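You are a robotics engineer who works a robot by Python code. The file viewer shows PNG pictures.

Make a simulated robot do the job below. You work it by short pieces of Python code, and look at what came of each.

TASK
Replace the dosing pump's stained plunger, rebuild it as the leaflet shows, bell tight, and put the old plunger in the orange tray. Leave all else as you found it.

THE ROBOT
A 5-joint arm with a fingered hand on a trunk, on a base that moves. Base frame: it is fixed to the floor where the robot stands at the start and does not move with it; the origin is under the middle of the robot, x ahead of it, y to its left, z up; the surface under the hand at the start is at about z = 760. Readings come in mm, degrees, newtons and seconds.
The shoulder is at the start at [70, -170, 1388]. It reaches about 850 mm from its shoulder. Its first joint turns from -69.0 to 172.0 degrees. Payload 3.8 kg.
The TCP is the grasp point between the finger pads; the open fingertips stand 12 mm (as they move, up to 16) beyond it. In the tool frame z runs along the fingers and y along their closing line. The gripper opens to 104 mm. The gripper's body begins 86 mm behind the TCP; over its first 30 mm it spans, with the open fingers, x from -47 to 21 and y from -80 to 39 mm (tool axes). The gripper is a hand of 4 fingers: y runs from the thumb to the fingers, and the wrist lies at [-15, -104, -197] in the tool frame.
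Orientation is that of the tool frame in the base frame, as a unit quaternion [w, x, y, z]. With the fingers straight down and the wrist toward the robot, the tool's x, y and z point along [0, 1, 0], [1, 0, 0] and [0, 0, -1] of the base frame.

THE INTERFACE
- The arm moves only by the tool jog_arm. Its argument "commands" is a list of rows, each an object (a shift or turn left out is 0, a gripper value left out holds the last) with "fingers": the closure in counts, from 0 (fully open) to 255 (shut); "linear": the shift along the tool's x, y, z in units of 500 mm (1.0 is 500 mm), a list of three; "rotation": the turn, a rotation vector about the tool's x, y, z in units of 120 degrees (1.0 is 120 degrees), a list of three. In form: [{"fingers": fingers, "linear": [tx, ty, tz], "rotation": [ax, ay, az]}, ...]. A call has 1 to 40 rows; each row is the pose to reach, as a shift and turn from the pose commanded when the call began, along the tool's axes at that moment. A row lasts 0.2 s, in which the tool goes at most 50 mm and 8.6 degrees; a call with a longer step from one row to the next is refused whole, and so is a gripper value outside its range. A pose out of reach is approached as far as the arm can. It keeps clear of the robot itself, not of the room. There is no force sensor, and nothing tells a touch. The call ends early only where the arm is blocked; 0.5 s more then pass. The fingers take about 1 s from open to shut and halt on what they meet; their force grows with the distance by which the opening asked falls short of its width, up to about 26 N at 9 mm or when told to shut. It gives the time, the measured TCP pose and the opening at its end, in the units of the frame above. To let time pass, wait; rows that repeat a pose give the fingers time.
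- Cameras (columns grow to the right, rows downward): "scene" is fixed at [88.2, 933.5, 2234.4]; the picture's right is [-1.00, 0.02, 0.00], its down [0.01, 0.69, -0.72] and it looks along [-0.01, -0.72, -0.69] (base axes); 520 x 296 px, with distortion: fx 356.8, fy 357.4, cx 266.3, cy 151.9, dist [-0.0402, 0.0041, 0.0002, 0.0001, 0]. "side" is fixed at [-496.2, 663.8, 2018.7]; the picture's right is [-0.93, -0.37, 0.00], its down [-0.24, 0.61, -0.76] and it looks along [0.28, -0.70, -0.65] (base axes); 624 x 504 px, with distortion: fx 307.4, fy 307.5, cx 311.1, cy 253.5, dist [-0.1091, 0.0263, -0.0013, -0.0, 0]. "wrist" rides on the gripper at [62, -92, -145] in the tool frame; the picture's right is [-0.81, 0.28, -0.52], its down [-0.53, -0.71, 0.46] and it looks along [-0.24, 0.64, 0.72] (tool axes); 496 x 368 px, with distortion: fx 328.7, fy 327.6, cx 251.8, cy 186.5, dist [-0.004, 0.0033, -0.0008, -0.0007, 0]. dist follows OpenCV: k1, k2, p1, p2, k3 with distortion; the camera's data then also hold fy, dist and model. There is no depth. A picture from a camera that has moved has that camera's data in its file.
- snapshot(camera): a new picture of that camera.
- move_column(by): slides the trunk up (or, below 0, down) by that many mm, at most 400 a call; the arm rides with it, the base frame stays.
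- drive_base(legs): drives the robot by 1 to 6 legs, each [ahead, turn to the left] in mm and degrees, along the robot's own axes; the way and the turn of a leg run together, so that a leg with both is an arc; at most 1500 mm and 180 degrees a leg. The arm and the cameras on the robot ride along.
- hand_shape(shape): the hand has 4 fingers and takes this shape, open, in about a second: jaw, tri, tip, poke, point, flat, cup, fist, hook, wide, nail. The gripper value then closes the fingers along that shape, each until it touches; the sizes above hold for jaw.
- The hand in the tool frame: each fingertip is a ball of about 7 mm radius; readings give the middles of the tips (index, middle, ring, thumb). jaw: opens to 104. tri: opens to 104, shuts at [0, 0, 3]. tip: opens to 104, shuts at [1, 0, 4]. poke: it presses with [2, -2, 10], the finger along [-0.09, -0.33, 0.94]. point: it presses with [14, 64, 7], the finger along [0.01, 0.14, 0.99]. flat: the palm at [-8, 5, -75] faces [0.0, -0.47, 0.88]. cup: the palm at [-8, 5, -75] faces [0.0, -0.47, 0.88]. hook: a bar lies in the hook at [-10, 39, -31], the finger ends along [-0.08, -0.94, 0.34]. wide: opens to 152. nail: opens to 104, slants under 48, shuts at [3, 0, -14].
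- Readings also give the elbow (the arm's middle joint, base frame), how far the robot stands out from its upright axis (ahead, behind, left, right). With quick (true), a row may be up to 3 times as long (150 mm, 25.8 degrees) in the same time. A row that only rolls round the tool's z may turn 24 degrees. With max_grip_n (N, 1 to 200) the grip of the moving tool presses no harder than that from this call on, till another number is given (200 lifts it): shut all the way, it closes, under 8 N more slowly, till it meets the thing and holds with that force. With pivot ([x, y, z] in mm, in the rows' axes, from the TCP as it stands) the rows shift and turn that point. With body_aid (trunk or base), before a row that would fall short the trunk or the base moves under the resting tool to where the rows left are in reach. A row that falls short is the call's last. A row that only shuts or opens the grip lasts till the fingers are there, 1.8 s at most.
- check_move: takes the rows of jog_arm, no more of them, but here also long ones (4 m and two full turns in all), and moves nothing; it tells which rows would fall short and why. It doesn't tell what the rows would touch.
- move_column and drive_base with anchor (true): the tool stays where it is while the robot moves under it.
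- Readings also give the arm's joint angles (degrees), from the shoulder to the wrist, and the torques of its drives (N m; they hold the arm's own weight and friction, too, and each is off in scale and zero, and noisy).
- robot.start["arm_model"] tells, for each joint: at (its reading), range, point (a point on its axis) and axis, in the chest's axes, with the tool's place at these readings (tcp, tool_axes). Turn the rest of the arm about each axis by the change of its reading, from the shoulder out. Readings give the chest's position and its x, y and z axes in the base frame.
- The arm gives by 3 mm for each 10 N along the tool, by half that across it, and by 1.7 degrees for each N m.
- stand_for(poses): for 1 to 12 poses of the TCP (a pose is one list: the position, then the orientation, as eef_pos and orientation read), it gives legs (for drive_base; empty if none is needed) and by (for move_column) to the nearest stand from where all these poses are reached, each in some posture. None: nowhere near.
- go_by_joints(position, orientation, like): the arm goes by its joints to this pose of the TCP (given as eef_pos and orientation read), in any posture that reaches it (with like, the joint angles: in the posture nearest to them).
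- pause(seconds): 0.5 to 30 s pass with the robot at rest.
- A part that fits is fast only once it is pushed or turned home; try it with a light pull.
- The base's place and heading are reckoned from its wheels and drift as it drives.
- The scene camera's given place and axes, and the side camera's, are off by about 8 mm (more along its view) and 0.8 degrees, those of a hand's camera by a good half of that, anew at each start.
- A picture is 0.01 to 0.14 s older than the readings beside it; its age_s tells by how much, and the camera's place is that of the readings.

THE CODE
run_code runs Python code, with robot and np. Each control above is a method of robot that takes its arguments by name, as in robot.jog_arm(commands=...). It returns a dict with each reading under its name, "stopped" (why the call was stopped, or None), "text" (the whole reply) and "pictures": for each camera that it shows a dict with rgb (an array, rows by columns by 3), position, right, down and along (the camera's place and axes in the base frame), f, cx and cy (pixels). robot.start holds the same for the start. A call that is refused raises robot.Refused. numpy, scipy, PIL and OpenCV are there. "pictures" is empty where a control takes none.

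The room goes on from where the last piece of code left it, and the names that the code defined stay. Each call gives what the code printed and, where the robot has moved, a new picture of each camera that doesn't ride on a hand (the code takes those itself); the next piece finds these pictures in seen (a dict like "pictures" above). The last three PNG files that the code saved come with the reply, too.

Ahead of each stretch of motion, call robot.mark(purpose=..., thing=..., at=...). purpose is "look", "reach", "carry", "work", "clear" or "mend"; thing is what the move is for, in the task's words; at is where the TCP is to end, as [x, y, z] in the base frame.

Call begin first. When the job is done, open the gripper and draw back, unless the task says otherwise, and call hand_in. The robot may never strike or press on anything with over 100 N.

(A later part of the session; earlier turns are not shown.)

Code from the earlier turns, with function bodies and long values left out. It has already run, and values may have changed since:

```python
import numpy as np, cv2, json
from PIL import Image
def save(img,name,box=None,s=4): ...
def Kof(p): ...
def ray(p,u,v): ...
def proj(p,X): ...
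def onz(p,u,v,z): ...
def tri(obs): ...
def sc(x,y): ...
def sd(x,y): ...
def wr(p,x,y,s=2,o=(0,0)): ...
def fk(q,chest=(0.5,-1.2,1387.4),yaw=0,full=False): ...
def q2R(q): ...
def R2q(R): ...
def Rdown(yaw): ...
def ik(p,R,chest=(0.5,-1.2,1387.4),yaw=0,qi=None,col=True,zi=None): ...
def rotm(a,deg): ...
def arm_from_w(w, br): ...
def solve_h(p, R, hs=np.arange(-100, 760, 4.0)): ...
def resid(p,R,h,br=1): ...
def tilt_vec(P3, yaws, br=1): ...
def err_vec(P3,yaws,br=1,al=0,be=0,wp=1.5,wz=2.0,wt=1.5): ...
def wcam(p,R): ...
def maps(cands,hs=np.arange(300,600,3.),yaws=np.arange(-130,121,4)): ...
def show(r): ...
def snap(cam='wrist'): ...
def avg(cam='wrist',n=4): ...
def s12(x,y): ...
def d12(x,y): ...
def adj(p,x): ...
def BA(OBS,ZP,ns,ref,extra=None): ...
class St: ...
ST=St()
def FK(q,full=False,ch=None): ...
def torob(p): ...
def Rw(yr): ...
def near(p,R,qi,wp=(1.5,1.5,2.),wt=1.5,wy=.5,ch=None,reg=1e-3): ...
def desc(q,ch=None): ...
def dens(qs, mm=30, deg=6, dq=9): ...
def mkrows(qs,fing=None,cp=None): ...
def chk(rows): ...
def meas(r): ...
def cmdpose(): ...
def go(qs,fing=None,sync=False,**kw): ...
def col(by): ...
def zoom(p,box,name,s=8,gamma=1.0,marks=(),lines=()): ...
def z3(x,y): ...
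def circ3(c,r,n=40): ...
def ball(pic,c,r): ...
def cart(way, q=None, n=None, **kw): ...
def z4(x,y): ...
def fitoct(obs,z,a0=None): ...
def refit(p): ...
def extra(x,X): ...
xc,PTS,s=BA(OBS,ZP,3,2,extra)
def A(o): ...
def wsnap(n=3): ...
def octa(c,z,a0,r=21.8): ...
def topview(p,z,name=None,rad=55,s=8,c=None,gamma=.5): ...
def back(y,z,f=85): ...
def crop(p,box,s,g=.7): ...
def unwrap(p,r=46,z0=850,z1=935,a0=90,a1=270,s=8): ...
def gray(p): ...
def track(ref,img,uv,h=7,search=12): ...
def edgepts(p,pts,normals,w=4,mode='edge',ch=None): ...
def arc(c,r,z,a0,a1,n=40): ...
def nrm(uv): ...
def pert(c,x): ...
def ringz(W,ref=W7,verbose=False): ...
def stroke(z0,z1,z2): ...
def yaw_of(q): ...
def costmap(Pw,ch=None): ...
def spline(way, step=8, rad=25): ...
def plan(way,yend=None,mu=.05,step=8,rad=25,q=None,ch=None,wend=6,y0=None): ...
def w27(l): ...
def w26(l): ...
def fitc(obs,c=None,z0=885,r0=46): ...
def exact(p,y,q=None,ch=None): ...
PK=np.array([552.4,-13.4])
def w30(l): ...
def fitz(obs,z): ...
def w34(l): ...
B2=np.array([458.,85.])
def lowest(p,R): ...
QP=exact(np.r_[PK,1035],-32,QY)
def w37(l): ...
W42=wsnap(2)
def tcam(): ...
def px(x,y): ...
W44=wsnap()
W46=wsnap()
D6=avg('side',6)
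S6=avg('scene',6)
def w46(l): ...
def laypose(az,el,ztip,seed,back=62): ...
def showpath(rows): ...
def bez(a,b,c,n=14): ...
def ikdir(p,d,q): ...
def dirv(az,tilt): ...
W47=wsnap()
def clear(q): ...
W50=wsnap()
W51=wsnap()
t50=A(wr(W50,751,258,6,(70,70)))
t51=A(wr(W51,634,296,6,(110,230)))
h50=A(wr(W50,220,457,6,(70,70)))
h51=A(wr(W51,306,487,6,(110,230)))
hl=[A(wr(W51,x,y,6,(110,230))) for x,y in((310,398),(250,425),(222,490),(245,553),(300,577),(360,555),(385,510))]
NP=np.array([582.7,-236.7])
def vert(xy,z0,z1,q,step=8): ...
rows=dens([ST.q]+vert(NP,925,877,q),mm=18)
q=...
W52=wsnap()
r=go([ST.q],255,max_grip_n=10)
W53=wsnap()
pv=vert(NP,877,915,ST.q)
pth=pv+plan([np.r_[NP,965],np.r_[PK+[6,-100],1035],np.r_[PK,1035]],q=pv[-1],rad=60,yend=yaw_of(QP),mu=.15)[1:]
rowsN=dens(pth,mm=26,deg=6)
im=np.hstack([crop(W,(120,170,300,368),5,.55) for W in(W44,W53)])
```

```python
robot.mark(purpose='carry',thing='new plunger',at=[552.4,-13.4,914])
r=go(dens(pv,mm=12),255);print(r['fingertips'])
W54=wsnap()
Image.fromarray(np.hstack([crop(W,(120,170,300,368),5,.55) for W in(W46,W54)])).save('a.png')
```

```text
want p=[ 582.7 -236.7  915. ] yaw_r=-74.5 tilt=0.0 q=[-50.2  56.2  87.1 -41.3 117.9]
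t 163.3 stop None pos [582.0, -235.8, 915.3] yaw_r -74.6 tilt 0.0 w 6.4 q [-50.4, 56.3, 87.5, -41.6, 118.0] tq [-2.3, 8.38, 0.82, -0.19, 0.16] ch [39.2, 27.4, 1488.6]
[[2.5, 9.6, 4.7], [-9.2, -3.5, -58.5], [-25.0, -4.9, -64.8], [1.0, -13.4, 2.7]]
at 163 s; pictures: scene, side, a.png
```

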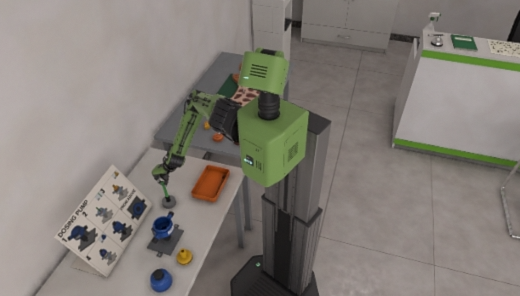

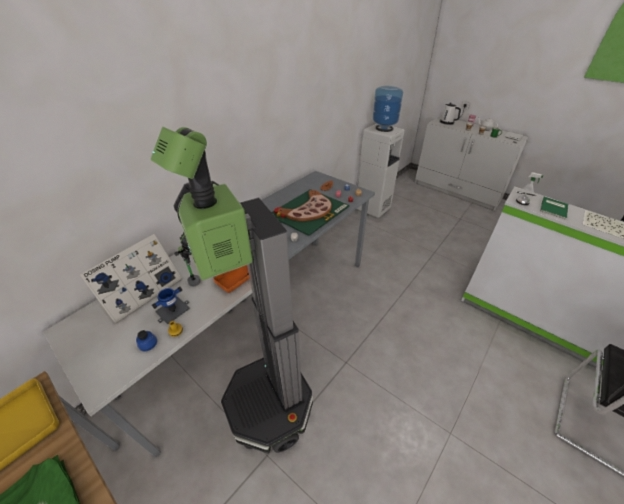

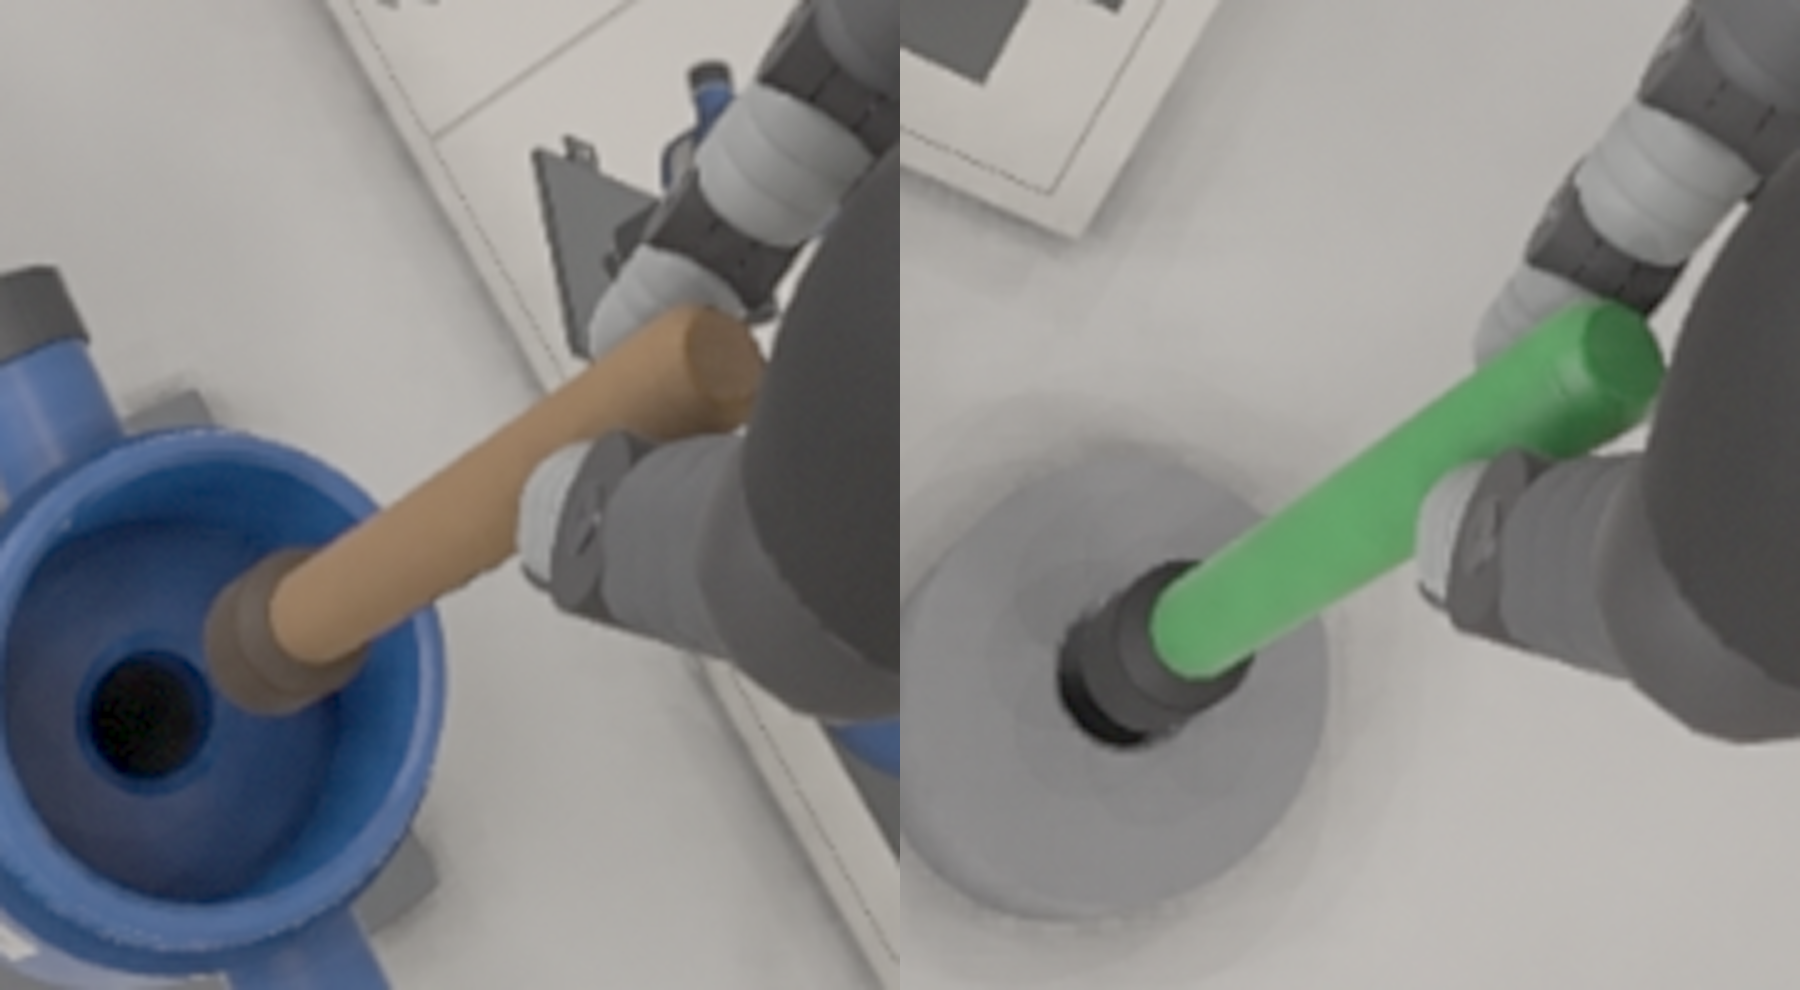

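```python
r=go(dens(pth[len(pv)-1:],mm=30,deg=7),255);print(r['fingertips'])
W55=wsnap()
zoom(W55,(100,200,290,368),'a.png',6,.5)
D8=avg('side',6);S8=avg('scene',6)
Image.fromarray(np.vstack([np.hstack([crop(D6,(145,262,190,312),12),crop(S6,(140,192,185,242),12)]),np.hstack([crop(D8,(145,262,190,312),12),crop(S8,(140,192,185,242),12)])])).save('c.png')
```

```text
want p=[ 552.4  -13.4 1035. ] yaw_r=-32.4 tilt=0.0 q=[-53.   77.  122.8 -52.1 103.1]
t 167.1 stop None pos [552.2, -12.6, 1036.0] yaw_r -32.4 tilt 0.3 w 6.5 q [-53.4, 77.6, 122.9, -52.1, 103.9] tq [3.27, 6.96, 1.95, 0.02, 0.11] ch [39.1, 27.4, 1488.6]
[[2.5, 9.6, 4.7], [-9.3, -2.7, -58.8], [-24.8, -3.7, -65.8], [0.8, -12.8, 3.1]]
at 167 s; pictures: scene, side, a.png, c.png
```

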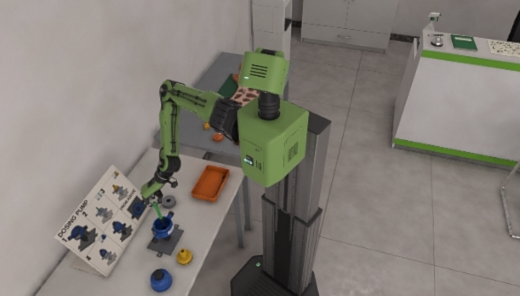

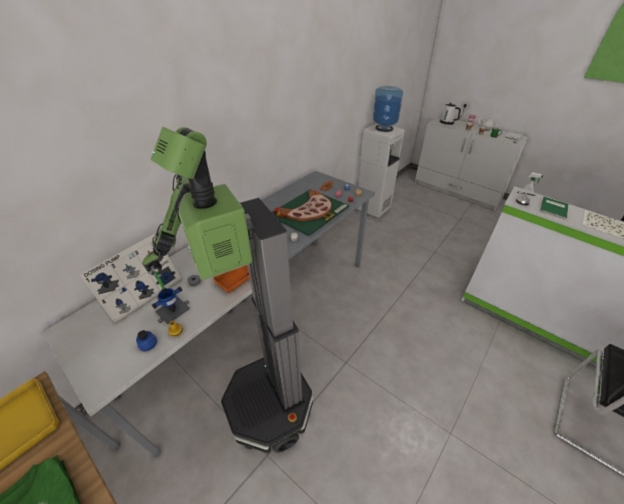

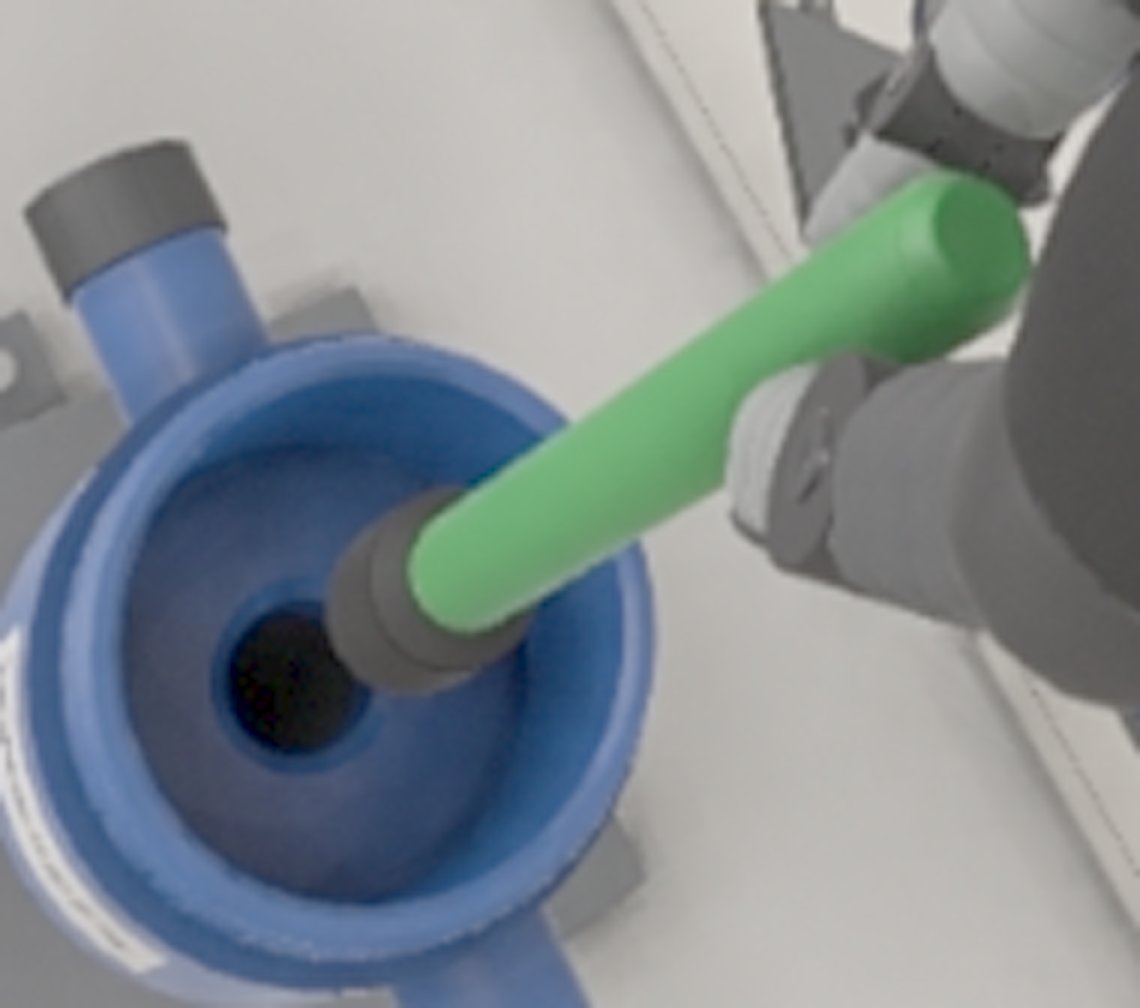

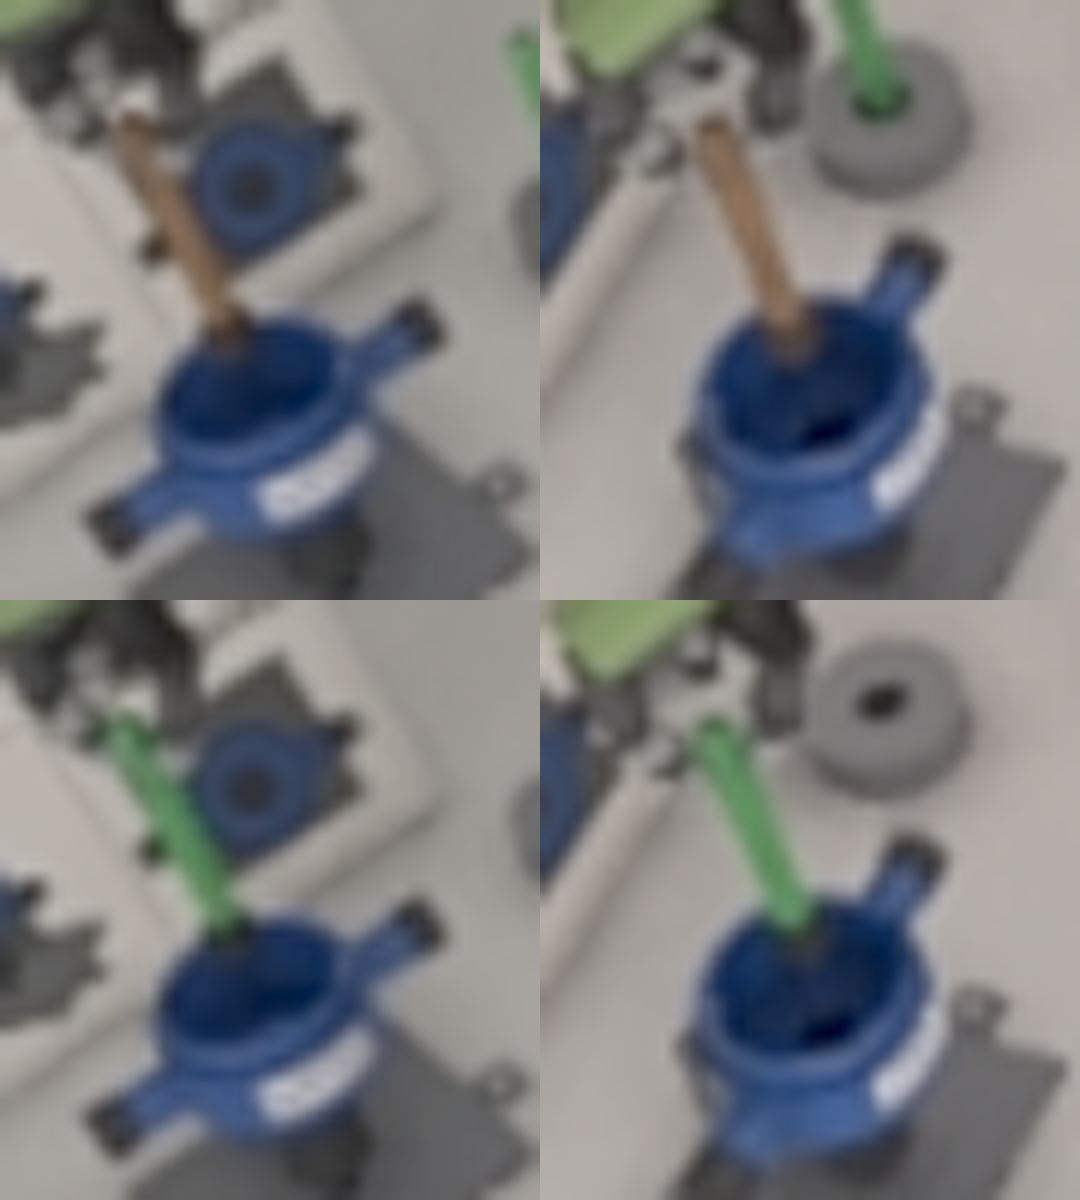

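```python
ca=adj(W46,xc)
def c6(l):return [(ca,)+wr(W46,x,y,6,(100,200))[1:] for x,y in l]
oldb=c6([(460,515),(443,555),(460,598),(505,616)]);newb=c6([(425,532),(409,575),(428,617),(470,633)])
oldh=c6([(475,477),(425,505),(403,565),(420,620),(470,650),(525,640)]);newh=c6([(440,488),(392,520),(371,580),(390,637),(440,668),(495,658)])
oldl=c6([(385,530),(364,590),(385,648),(440,678),(490,668)]);newl=c6([(350,545),(327,605),(348,662),(408,694),(460,682)])
for n,a,b,z in(('base',oldb,newb,939),('head',oldh,newh,936),('low',oldl,newl,922)):
    fa,fb=fitz(a,z),fitz(b,z);print(n,fa,fb,fb-fa)
print('top',onz(*c6([(988,245)])[0],1047.5),onz(*c6([(979,225)])[0],1047.5))
hole=fitz(c6([(300,600),(250,620),(226,680),(250,735),(295,753),(345,732),(370,670)]),855);print('hole',hole)
print('tool x,y in world',FK(ST.q)[1][:2,:2].T.round(2).tolist())
```

```text
base [552.2 -12.8   7.1] [547.9 -11.1   7.1] [-4.3  1.7 -0. ]
head [551.7 -12.5  10.6] [548.  -11.   10.8] [-3.7  1.4  0.3]
low [552.1 -12.9  11.4] [547.7 -11.   11.4] [-4.4  2.  -0. ]
top [ 554.6  -12.2 1047.5] [ 555.4  -10.5 1047.5]
hole [552.5 -12.7  11.2]
tool x,y in world [[-0.3, 0.95], [0.95, 0.3]]
at 167 s; pictures: none, as the robot has not moved
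```

```python
PI=PK+[4.5,-1.7]
q=exact(np.r_[PI,1035],yaw_of(ST.q))
r=go([q],255)
r=col(-56);print(r['fingertips'])
W56=wsnap(2)
ca=adj(W56,xc)
zoom(W56,(120,215,290,350),'a.png',7,.45)
```

```text
want p=[ 556.9  -15.1 1035. ] yaw_r=-32.7 tilt=0.0 q=[-53.5  78.3 122.1 -51.5 104.8]
t 168.0 stop None pos [556.3, -13.7, 1035.6] yaw_r -32.6 tilt 0.2 w 6.5 q [-54.0, 79.3, 122.1, -51.2, 105.8] tq [1.92, 7.4, 1.99, -0.04, 0.15] ch [39.0, 27.3, 1488.6]
want p=[556.9 -15.1 979. ] yaw_r=-32.7 tilt=0.0 q=[-53.5  78.3 122.1 -51.5 104.8]
t 169.2 stop None pos [557.1, -13.4, 979.7] yaw_r -32.6 tilt 0.2 w 6.5 q [-54.0, 79.1, 122.0, -51.1, 105.6] tq [2.67, 6.9, 1.8, 0.01, 0.09] ch [40.2, 27.7, 1432.4]
[[2.5, 9.6, 4.7], [-9.3, -2.7, -58.8], [-24.8, -3.7, -65.8], [0.8, -12.8, 3.1]]
at 169 s; pictures: scene, side, a.png
```

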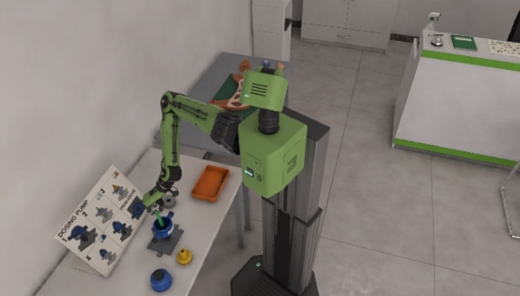

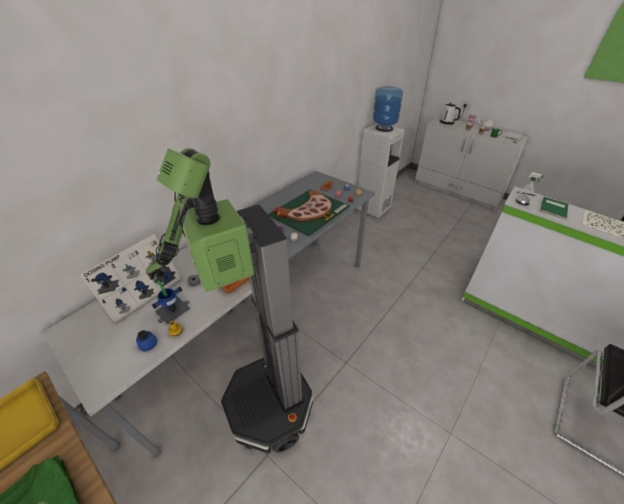

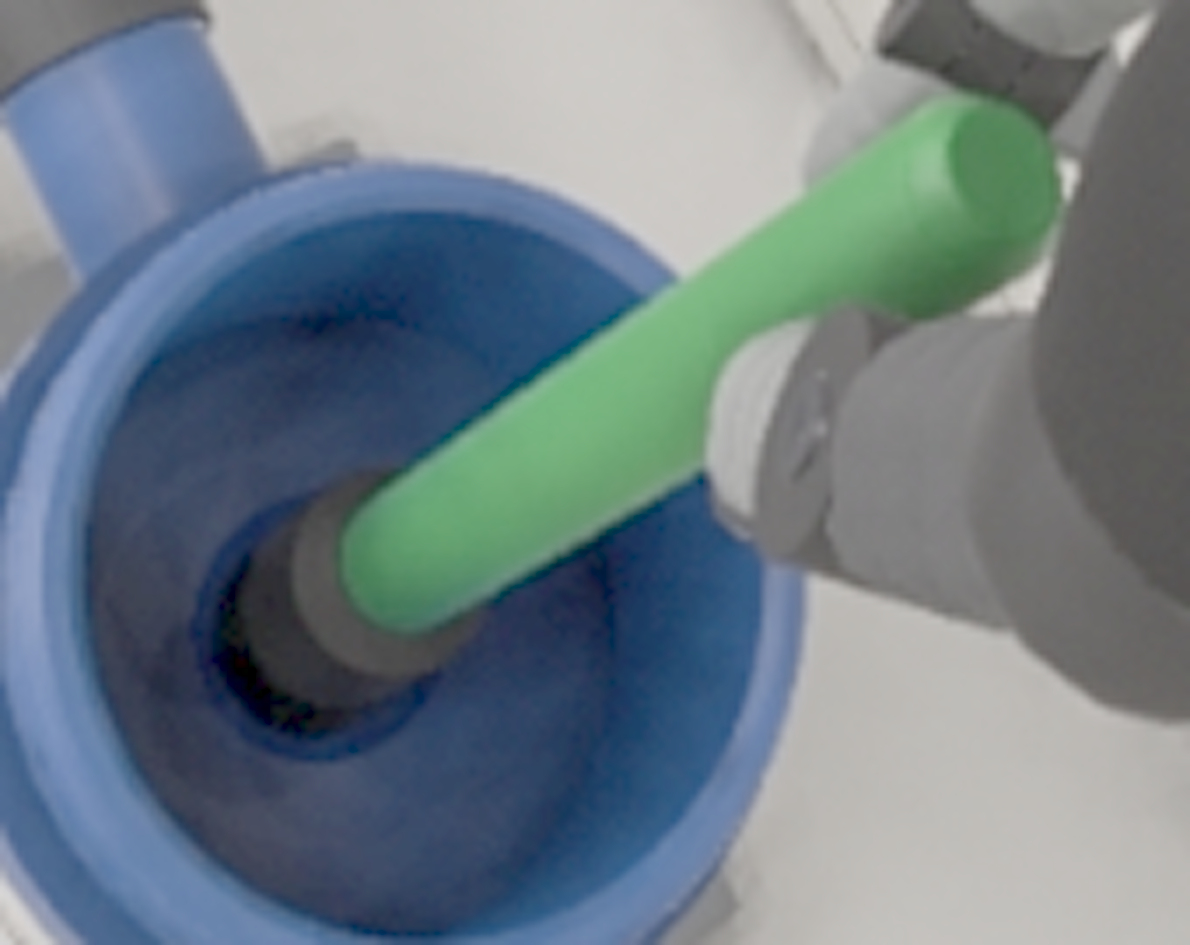

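```python
robot.mark(purpose='work',thing='new plunger (insert)',at=[554,-14,913])
r=col(-25);print(r['fingertips'])
W57=wsnap(2)
zoom(W57,(120,215,290,350),'a.png',7,.45)
```

```text
want p=[556.9 -15.1 954. ] yaw_r=-32.7 tilt=0.0 q=[-53.5  78.3 122.1 -51.5 104.8]
t 170.2 stop None pos [557.8, -15.2, 954.2] yaw_r -32.6 tilt 0.2 w 6.5 q [-53.9, 79.0, 122.0, -51.1, 105.5] tq [2.37, 7.56, 2.06, -0.17, 0.16] ch [40.0, 28.0, 1407.4]
[[2.5, 9.6, 4.7], [-9.3, -2.7, -58.8], [-24.8, -3.7, -65.8], [0.8, -12.8, 3.1]]
at 170 s; pictures: scene, side, a.png
```

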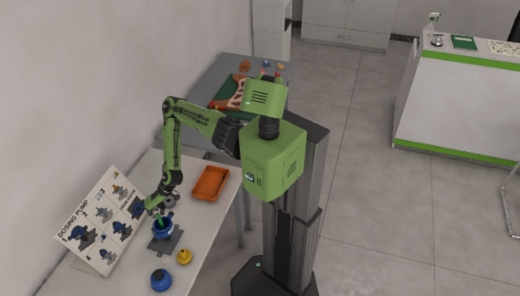

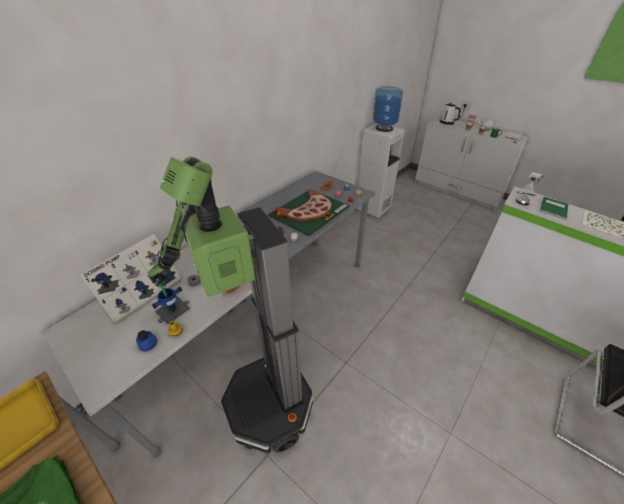

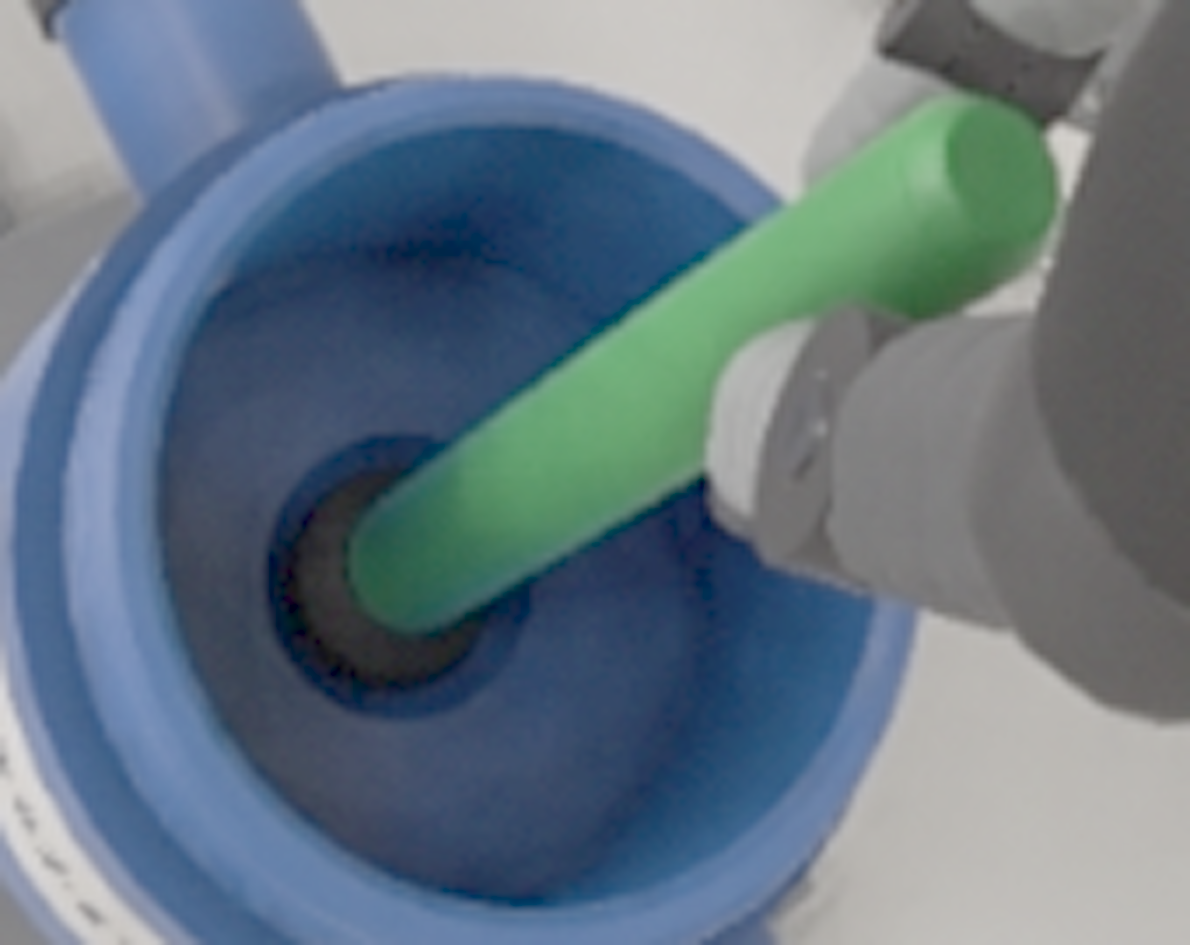

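```python
q=exact(np.r_[PK+[0.8,-1.4],954],yaw_of(ST.q))
r=go([q],255)
r=col(-43);print(r['fingertips'])
W58=wsnap(2)
Image.fromarray(np.hstack([crop(W,(120,170,300,368),5,.55) for W in(W44,W58)])).save('a.png')
```

```text
want p=[553.2 -14.8 954. ] yaw_r=-33.0 tilt=0.0 q=[-53.2  77.2 122.7 -52.4 103.9]
t 170.8 stop None pos [553.6, -15.5, 953.1] yaw_r -33.1 tilt 0.1 w 6.5 q [-53.5, 77.8, 122.7, -52.2, 104.7] tq [2.86, 6.81, 2.2, -0.01, 0.08] ch [40.0, 27.6, 1407.3]
want p=[553.2 -14.8 911. ] yaw_r=-33.0 tilt=0.0 q=[-53.2  77.2 122.7 -52.4 103.9]
t 171.9 stop None pos [553.4, -13.0, 912.4] yaw_r -33.0 tilt 0.1 w 6.7 q [-53.6, 78.1, 122.9, -52.3, 105.0] tq [2.69, 6.83, 2.23, 0.01, 0.01] ch [38.5, 26.7, 1363.7]
[[1.1, 10.3, 5.6], [-8.6, -3.6, -56.6], [-24.8, -5.6, -63.8], [1.2, -13.2, 2.2]]
at 172 s; pictures: scene, side, a.png
```

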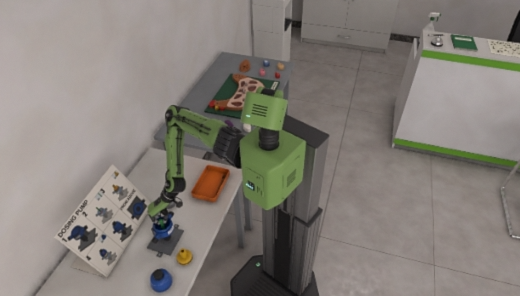

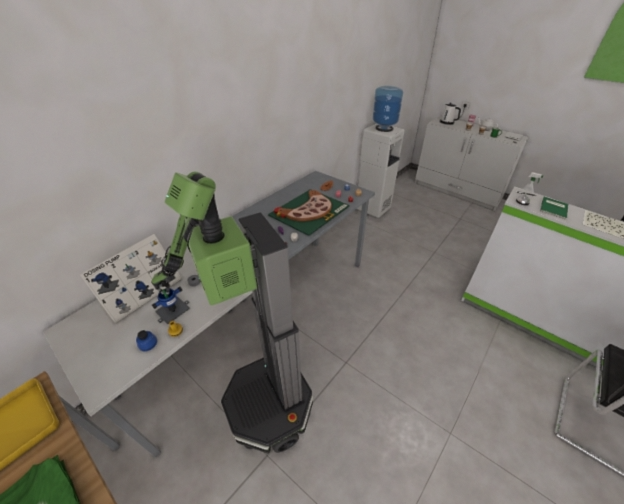

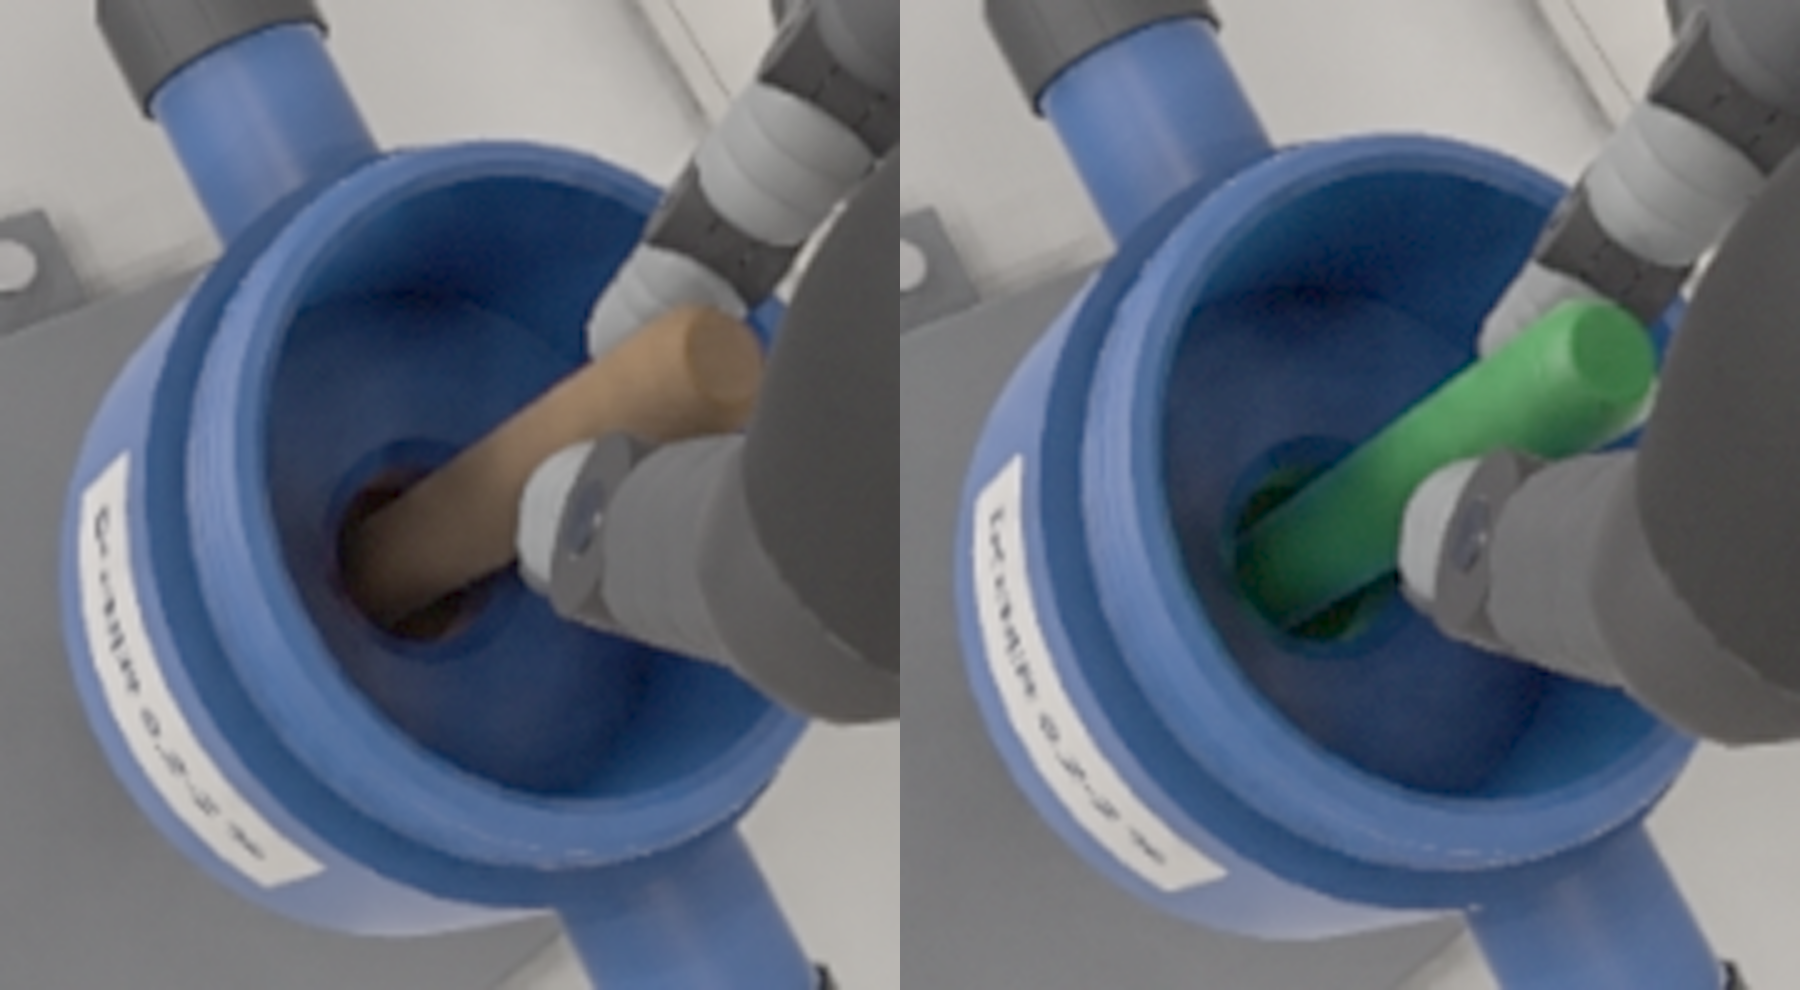

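```python
robot.mark(purpose='clear',thing='new plunger',at=[553,-15,950])
r=go([ST.q],165);print(r['fingertips'])
W59=wsnap()
Image.fromarray(np.hstack([crop(W,(120,170,300,368),5,.55) for W in(W42,W59)])).save('a.png')
pth=plan([np.r_[PK,958],np.r_[B2,955],np.r_[B2,870]],rad=30,mu=.3)
rowsY=dens(pth,mm=30)
for q in rowsY:print(desc(q),lowest(*FK(q)).round())
```

```text
want p=[553.2 -14.8 911. ] yaw_r=-33.0 tilt=0.0 q=[-53.2  77.2 122.7 -52.4 103.9]
t 173.5 stop None pos [553.5, -13.4, 912.2] yaw_r -33.0 tilt 0.3 w 33.5 q [-53.8, 78.4, 122.9, -52.3, 105.3] tq [2.71, 7.36, 2.32, -0.04, 0.13] ch [38.7, 26.7, 1363.7]
[[0.1, 24.3, 3.9], [-7.6, -3.6, -48.3], [-25.5, -7.1, -55.8], [0.6, -26.2, 3.5]]
p=[553.1 -14.7 916.6] yaw_r=-36.2 tilt=0.6 q=[-53.8  78.6 124.1 -55.2 108.2] 905.0
p=[554.7 -17.5 922.7] yaw_r=-39.1 tilt=0.5 q=[-56.9  84.2 125.1 -57.4 116.8] 911.0
p=[555.2 -18.1 926. ] yaw_r=-40.8 tilt=0.3 q=[-60.7  90.9 125.7 -58.6 125.7] 915.0
p=[553.5 -15.2 927.5] yaw_r=-42.3 tilt=0.7 q=[-64.6  97.6 126.2 -59.7 134.7] 916.0
p=[552.7 -14.1 935. ] yaw_r=-46.8 tilt=2.0 q=[-65.3  99.  128.2 -64.1 140.7] 923.0
p=[551.2 -12.5 944.4] yaw_r=-52.1 tilt=4.9 q=[-65.3  99.2 130.4 -68.6 146.3] 931.0
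p=[546.2  -7.3 952.4] yaw_r=-57.0 tilt=8.1 q=[-65.3  99.5 132.6 -71.6 152.4] 938.0
p=[536.    3.2 957.3] yaw_r=-60.6 tilt=11.8 q=[-65.3  99.9 134.5 -71.9 158.3] 942.0
p=[518.3  21.7 957.7] yaw_r=-57.6 tilt=13.8 q=[-65.3 101.7 135.9 -68.2 159.2] 941.0
p=[504.2  36.4 957.7] yaw_r=-52.2 tilt=14.5 q=[-65.3 103.9 136.5 -64.5 157.4] 940.0
p=[493.8  47.4 957.7] yaw_r=-46.7 tilt=14.7 q=[-65.3 106.2 136.8 -61.3 154.8] 939.0
p=[485.1  56.6 957.7] yaw_r=-41.1 tilt=14.7 q=[-65.3 108.6 136.8 -58.3 152. ] 939.0
p=[475.6  66.5 957.4] yaw_r=-35.4 tilt=15.6 q=[-65.3 111.3 136.5 -54.5 149.9] 938.0
p=[466.7  75.9 953.8] yaw_r=-30.3 tilt=18.5 q=[-65.3 113.5 134.8 -48.  148.7] 932.0
p=[461.5  81.1 947. ] yaw_r=-26.0 tilt=22.8 q=[-65.3 114.2 131.5 -39.3 147.8] 923.0
p=[459.9  82.  940.4] yaw_r=-22.0 tilt=26.9 q=[-65.3 113.8 127.7 -30.4 146. ] 915.0
p=[461.2  77.4 934.2] yaw_r=-17.0 tilt=30.3 q=[-65.3 112.2 123.4 -21.5 142. ] 907.0
p=[462.9  69.5 929.4] yaw_r=-15.1 tilt=31.1 q=[-65.3 109.5 121.5 -18.3 138.4] 902.0
at 174 s; pictures: scene, side, a.png
```

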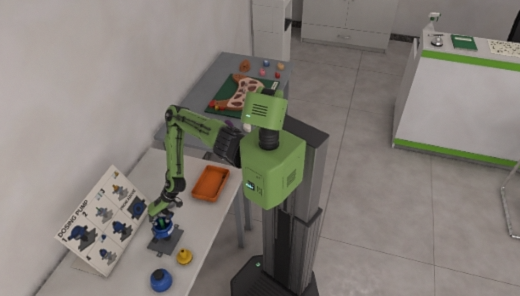

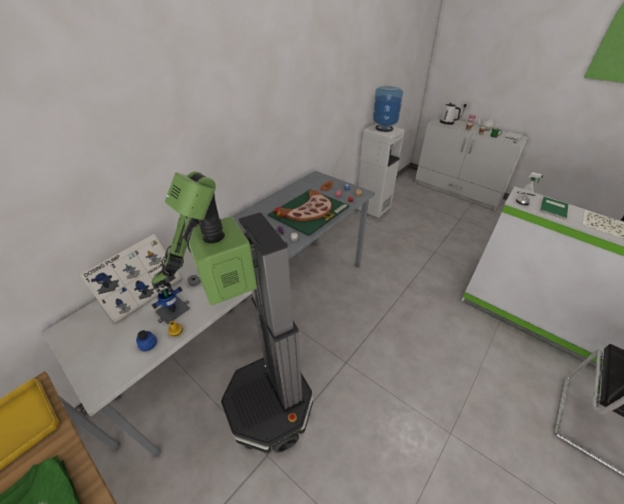

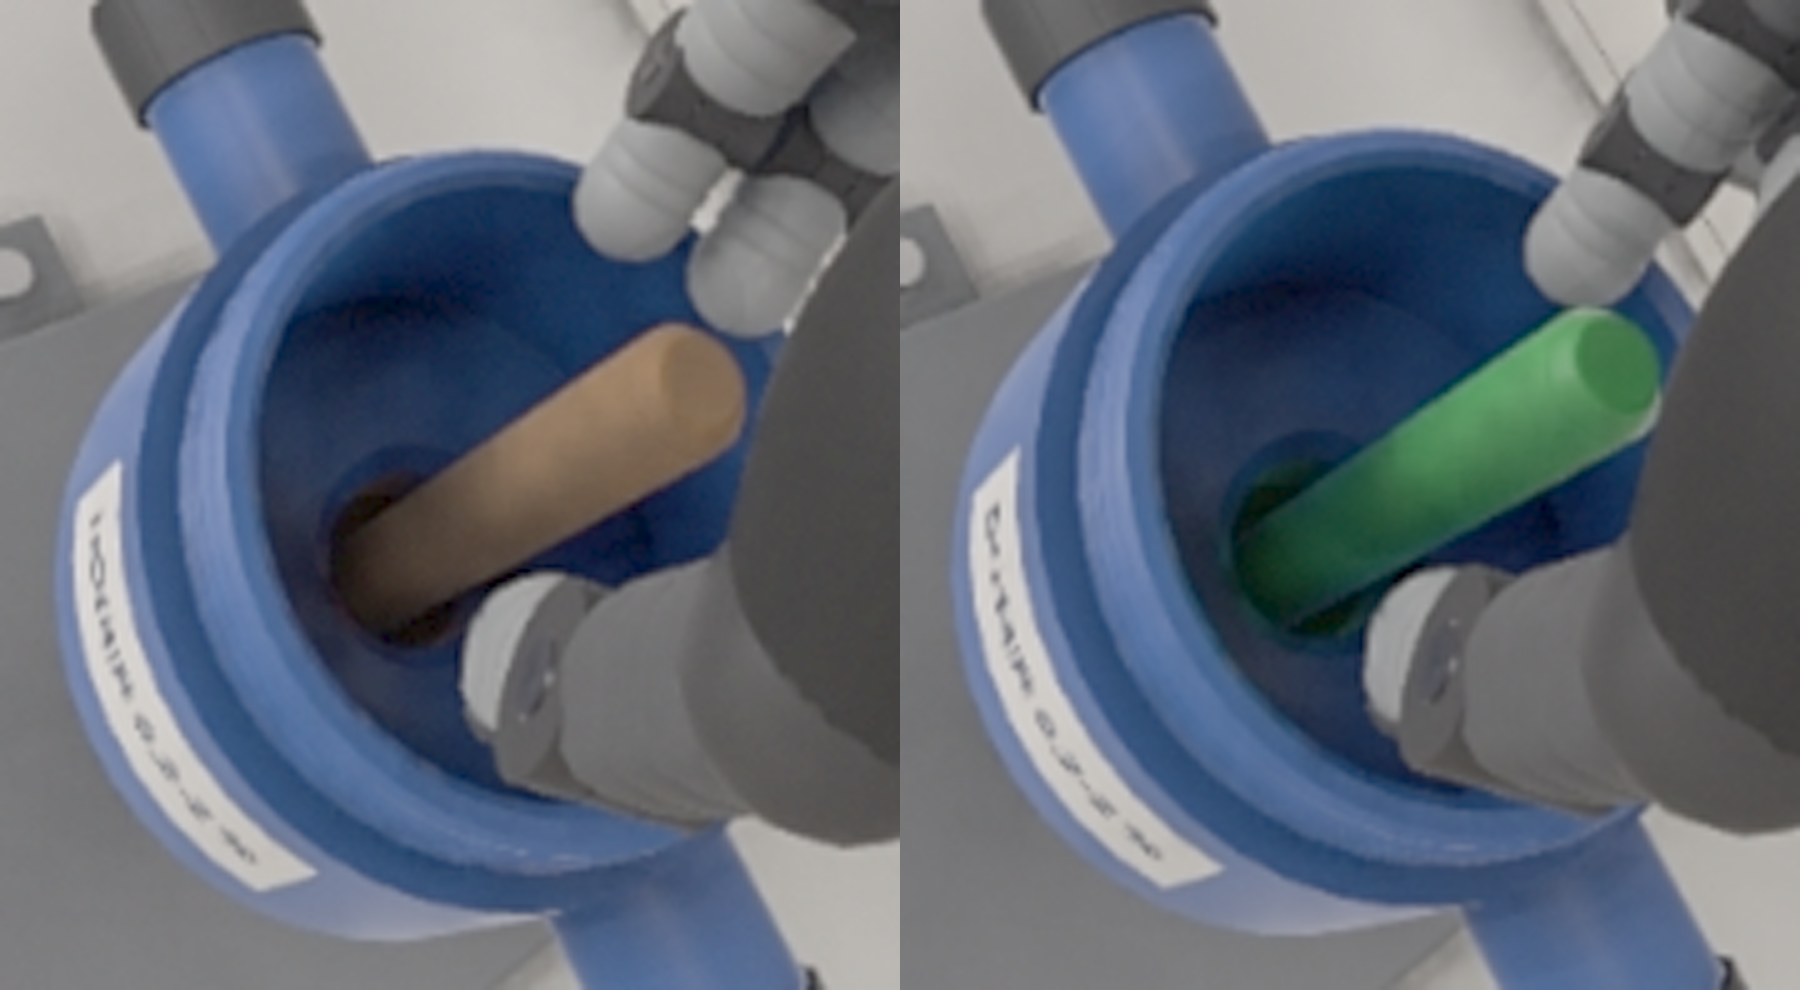

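```python
r=col(124)
W60=wsnap()
r=robot.hand_shape(shape='tri');ST.r=r;print(r['fingertips'])
robot.mark(purpose='reach',thing='yellow piston',at=[458,85,818])
pth=plan([np.r_[B2,1005],np.r_[B2,860]],rad=80,mu=.2)
rows=dens(pth,mm=35)
for q in rows:print(desc(q))
r=go(rows,np.linspace(30,125,len(rows)),max_grip_n=20);print(r['fingertips'])
W61=wsnap()
zoom(W60,(100,200,290,368),'a.png',6,.5)
zoom(W61,(100,200,290,368),'b.png',6,.6)
```

```text
want p=[ 553.2  -14.8 1035. ] yaw_r=-33.0 tilt=0.0 q=[-53.2  77.2 122.7 -52.4 103.9]
t 175.5 stop None pos [553.6, -14.1, 1034.8] yaw_r -33.1 tilt 0.3 w 33.5 q [-54.3, 79.3, 123.1, -52.5, 106.4] tq [2.24, 7.33, 2.55, -0.14, 0.19] ch [40.3, 27.1, 1485.7]
[[7.8, 57.0, 2.8], [-9.4, 52.9, 5.4], [-25.5, -7.1, -55.8], [0.0, -60.6, 2.0]]
p=[ 548.5  -10.  1033.5] yaw_r=-32.5 tilt=0.6 q=[-51.1  73.3 123.2 -52.9  99.3]
p=[ 539.4   -0.5 1030.6] yaw_r=-32.0 tilt=1.4 q=[-47.2  66.  124.3 -55.   90.9]
p=[ 528.7   10.7 1027.3] yaw_r=-32.0 tilt=1.7 q=[-43.4  58.5 125.4 -58.1  82.4]
p=[ 515.8   24.3 1023.2] yaw_r=-32.0 tilt=1.4 q=[-39.5  50.8 126.5 -61.8  74. ]
p=[ 500.1   40.8 1017.7] yaw_r=-31.4 tilt=0.4 q=[-36.   43.2 127.2 -64.9  65.6]
p=[ 486.1   55.5 1009.6] yaw_r=-27.0 tilt=0.1 q=[-34.7  38.1 126.8 -63.2  57.2]
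p=[473.3  69.  995.7] yaw_r=-22.8 tilt=0.0 q=[-33.5  32.8 125.  -60.4  48.7]
p=[462.9  79.9 972.2] yaw_r=-18.7 tilt=0.0 q=[-32.4  27.5 121.  -55.6  40.4]
p=[458.3  84.6 940.3] yaw_r=-16.1 tilt=0.0 q=[-31.1  23.5 114.5 -49.4  34.5]
p=[458.   85.  907.5] yaw_r=-15.3 tilt=0.2 q=[-29.4  20.8 107.3 -43.4  31.2]
p=[458.   85.  874.7] yaw_r=-14.0 tilt=0.1 q=[-27.3  18.5  99.4 -37.1  27.7]
p=[458.  85. 860.] yaw_r=-14.0 tilt=0.0 q=[-26.2  17.5  95.7 -34.5  26.8]
want p=[458.  85. 860.] yaw_r=-14.0 tilt=0.0 q=[-26.2  17.5  95.7 -34.5  26.8]
t 180.7 stop None pos [456.5, 85.1, 860.3] yaw_r -14.0 tilt 0.1 w 52.4 q [-26.4, 17.6, 96.3, -35.0, 26.7] tq [0.04, 4.48, 5.21, 0.58, 0.2] ch [39.4, 26.8, 1486.6]
[[8.5, 33.5, 4.2], [-8.9, 33.9, 3.8], [-24.8, -7.4, -54.7], [0.0, -32.5, 2.5]]
at 181 s; pictures: scene, side, a.png, b.png
```

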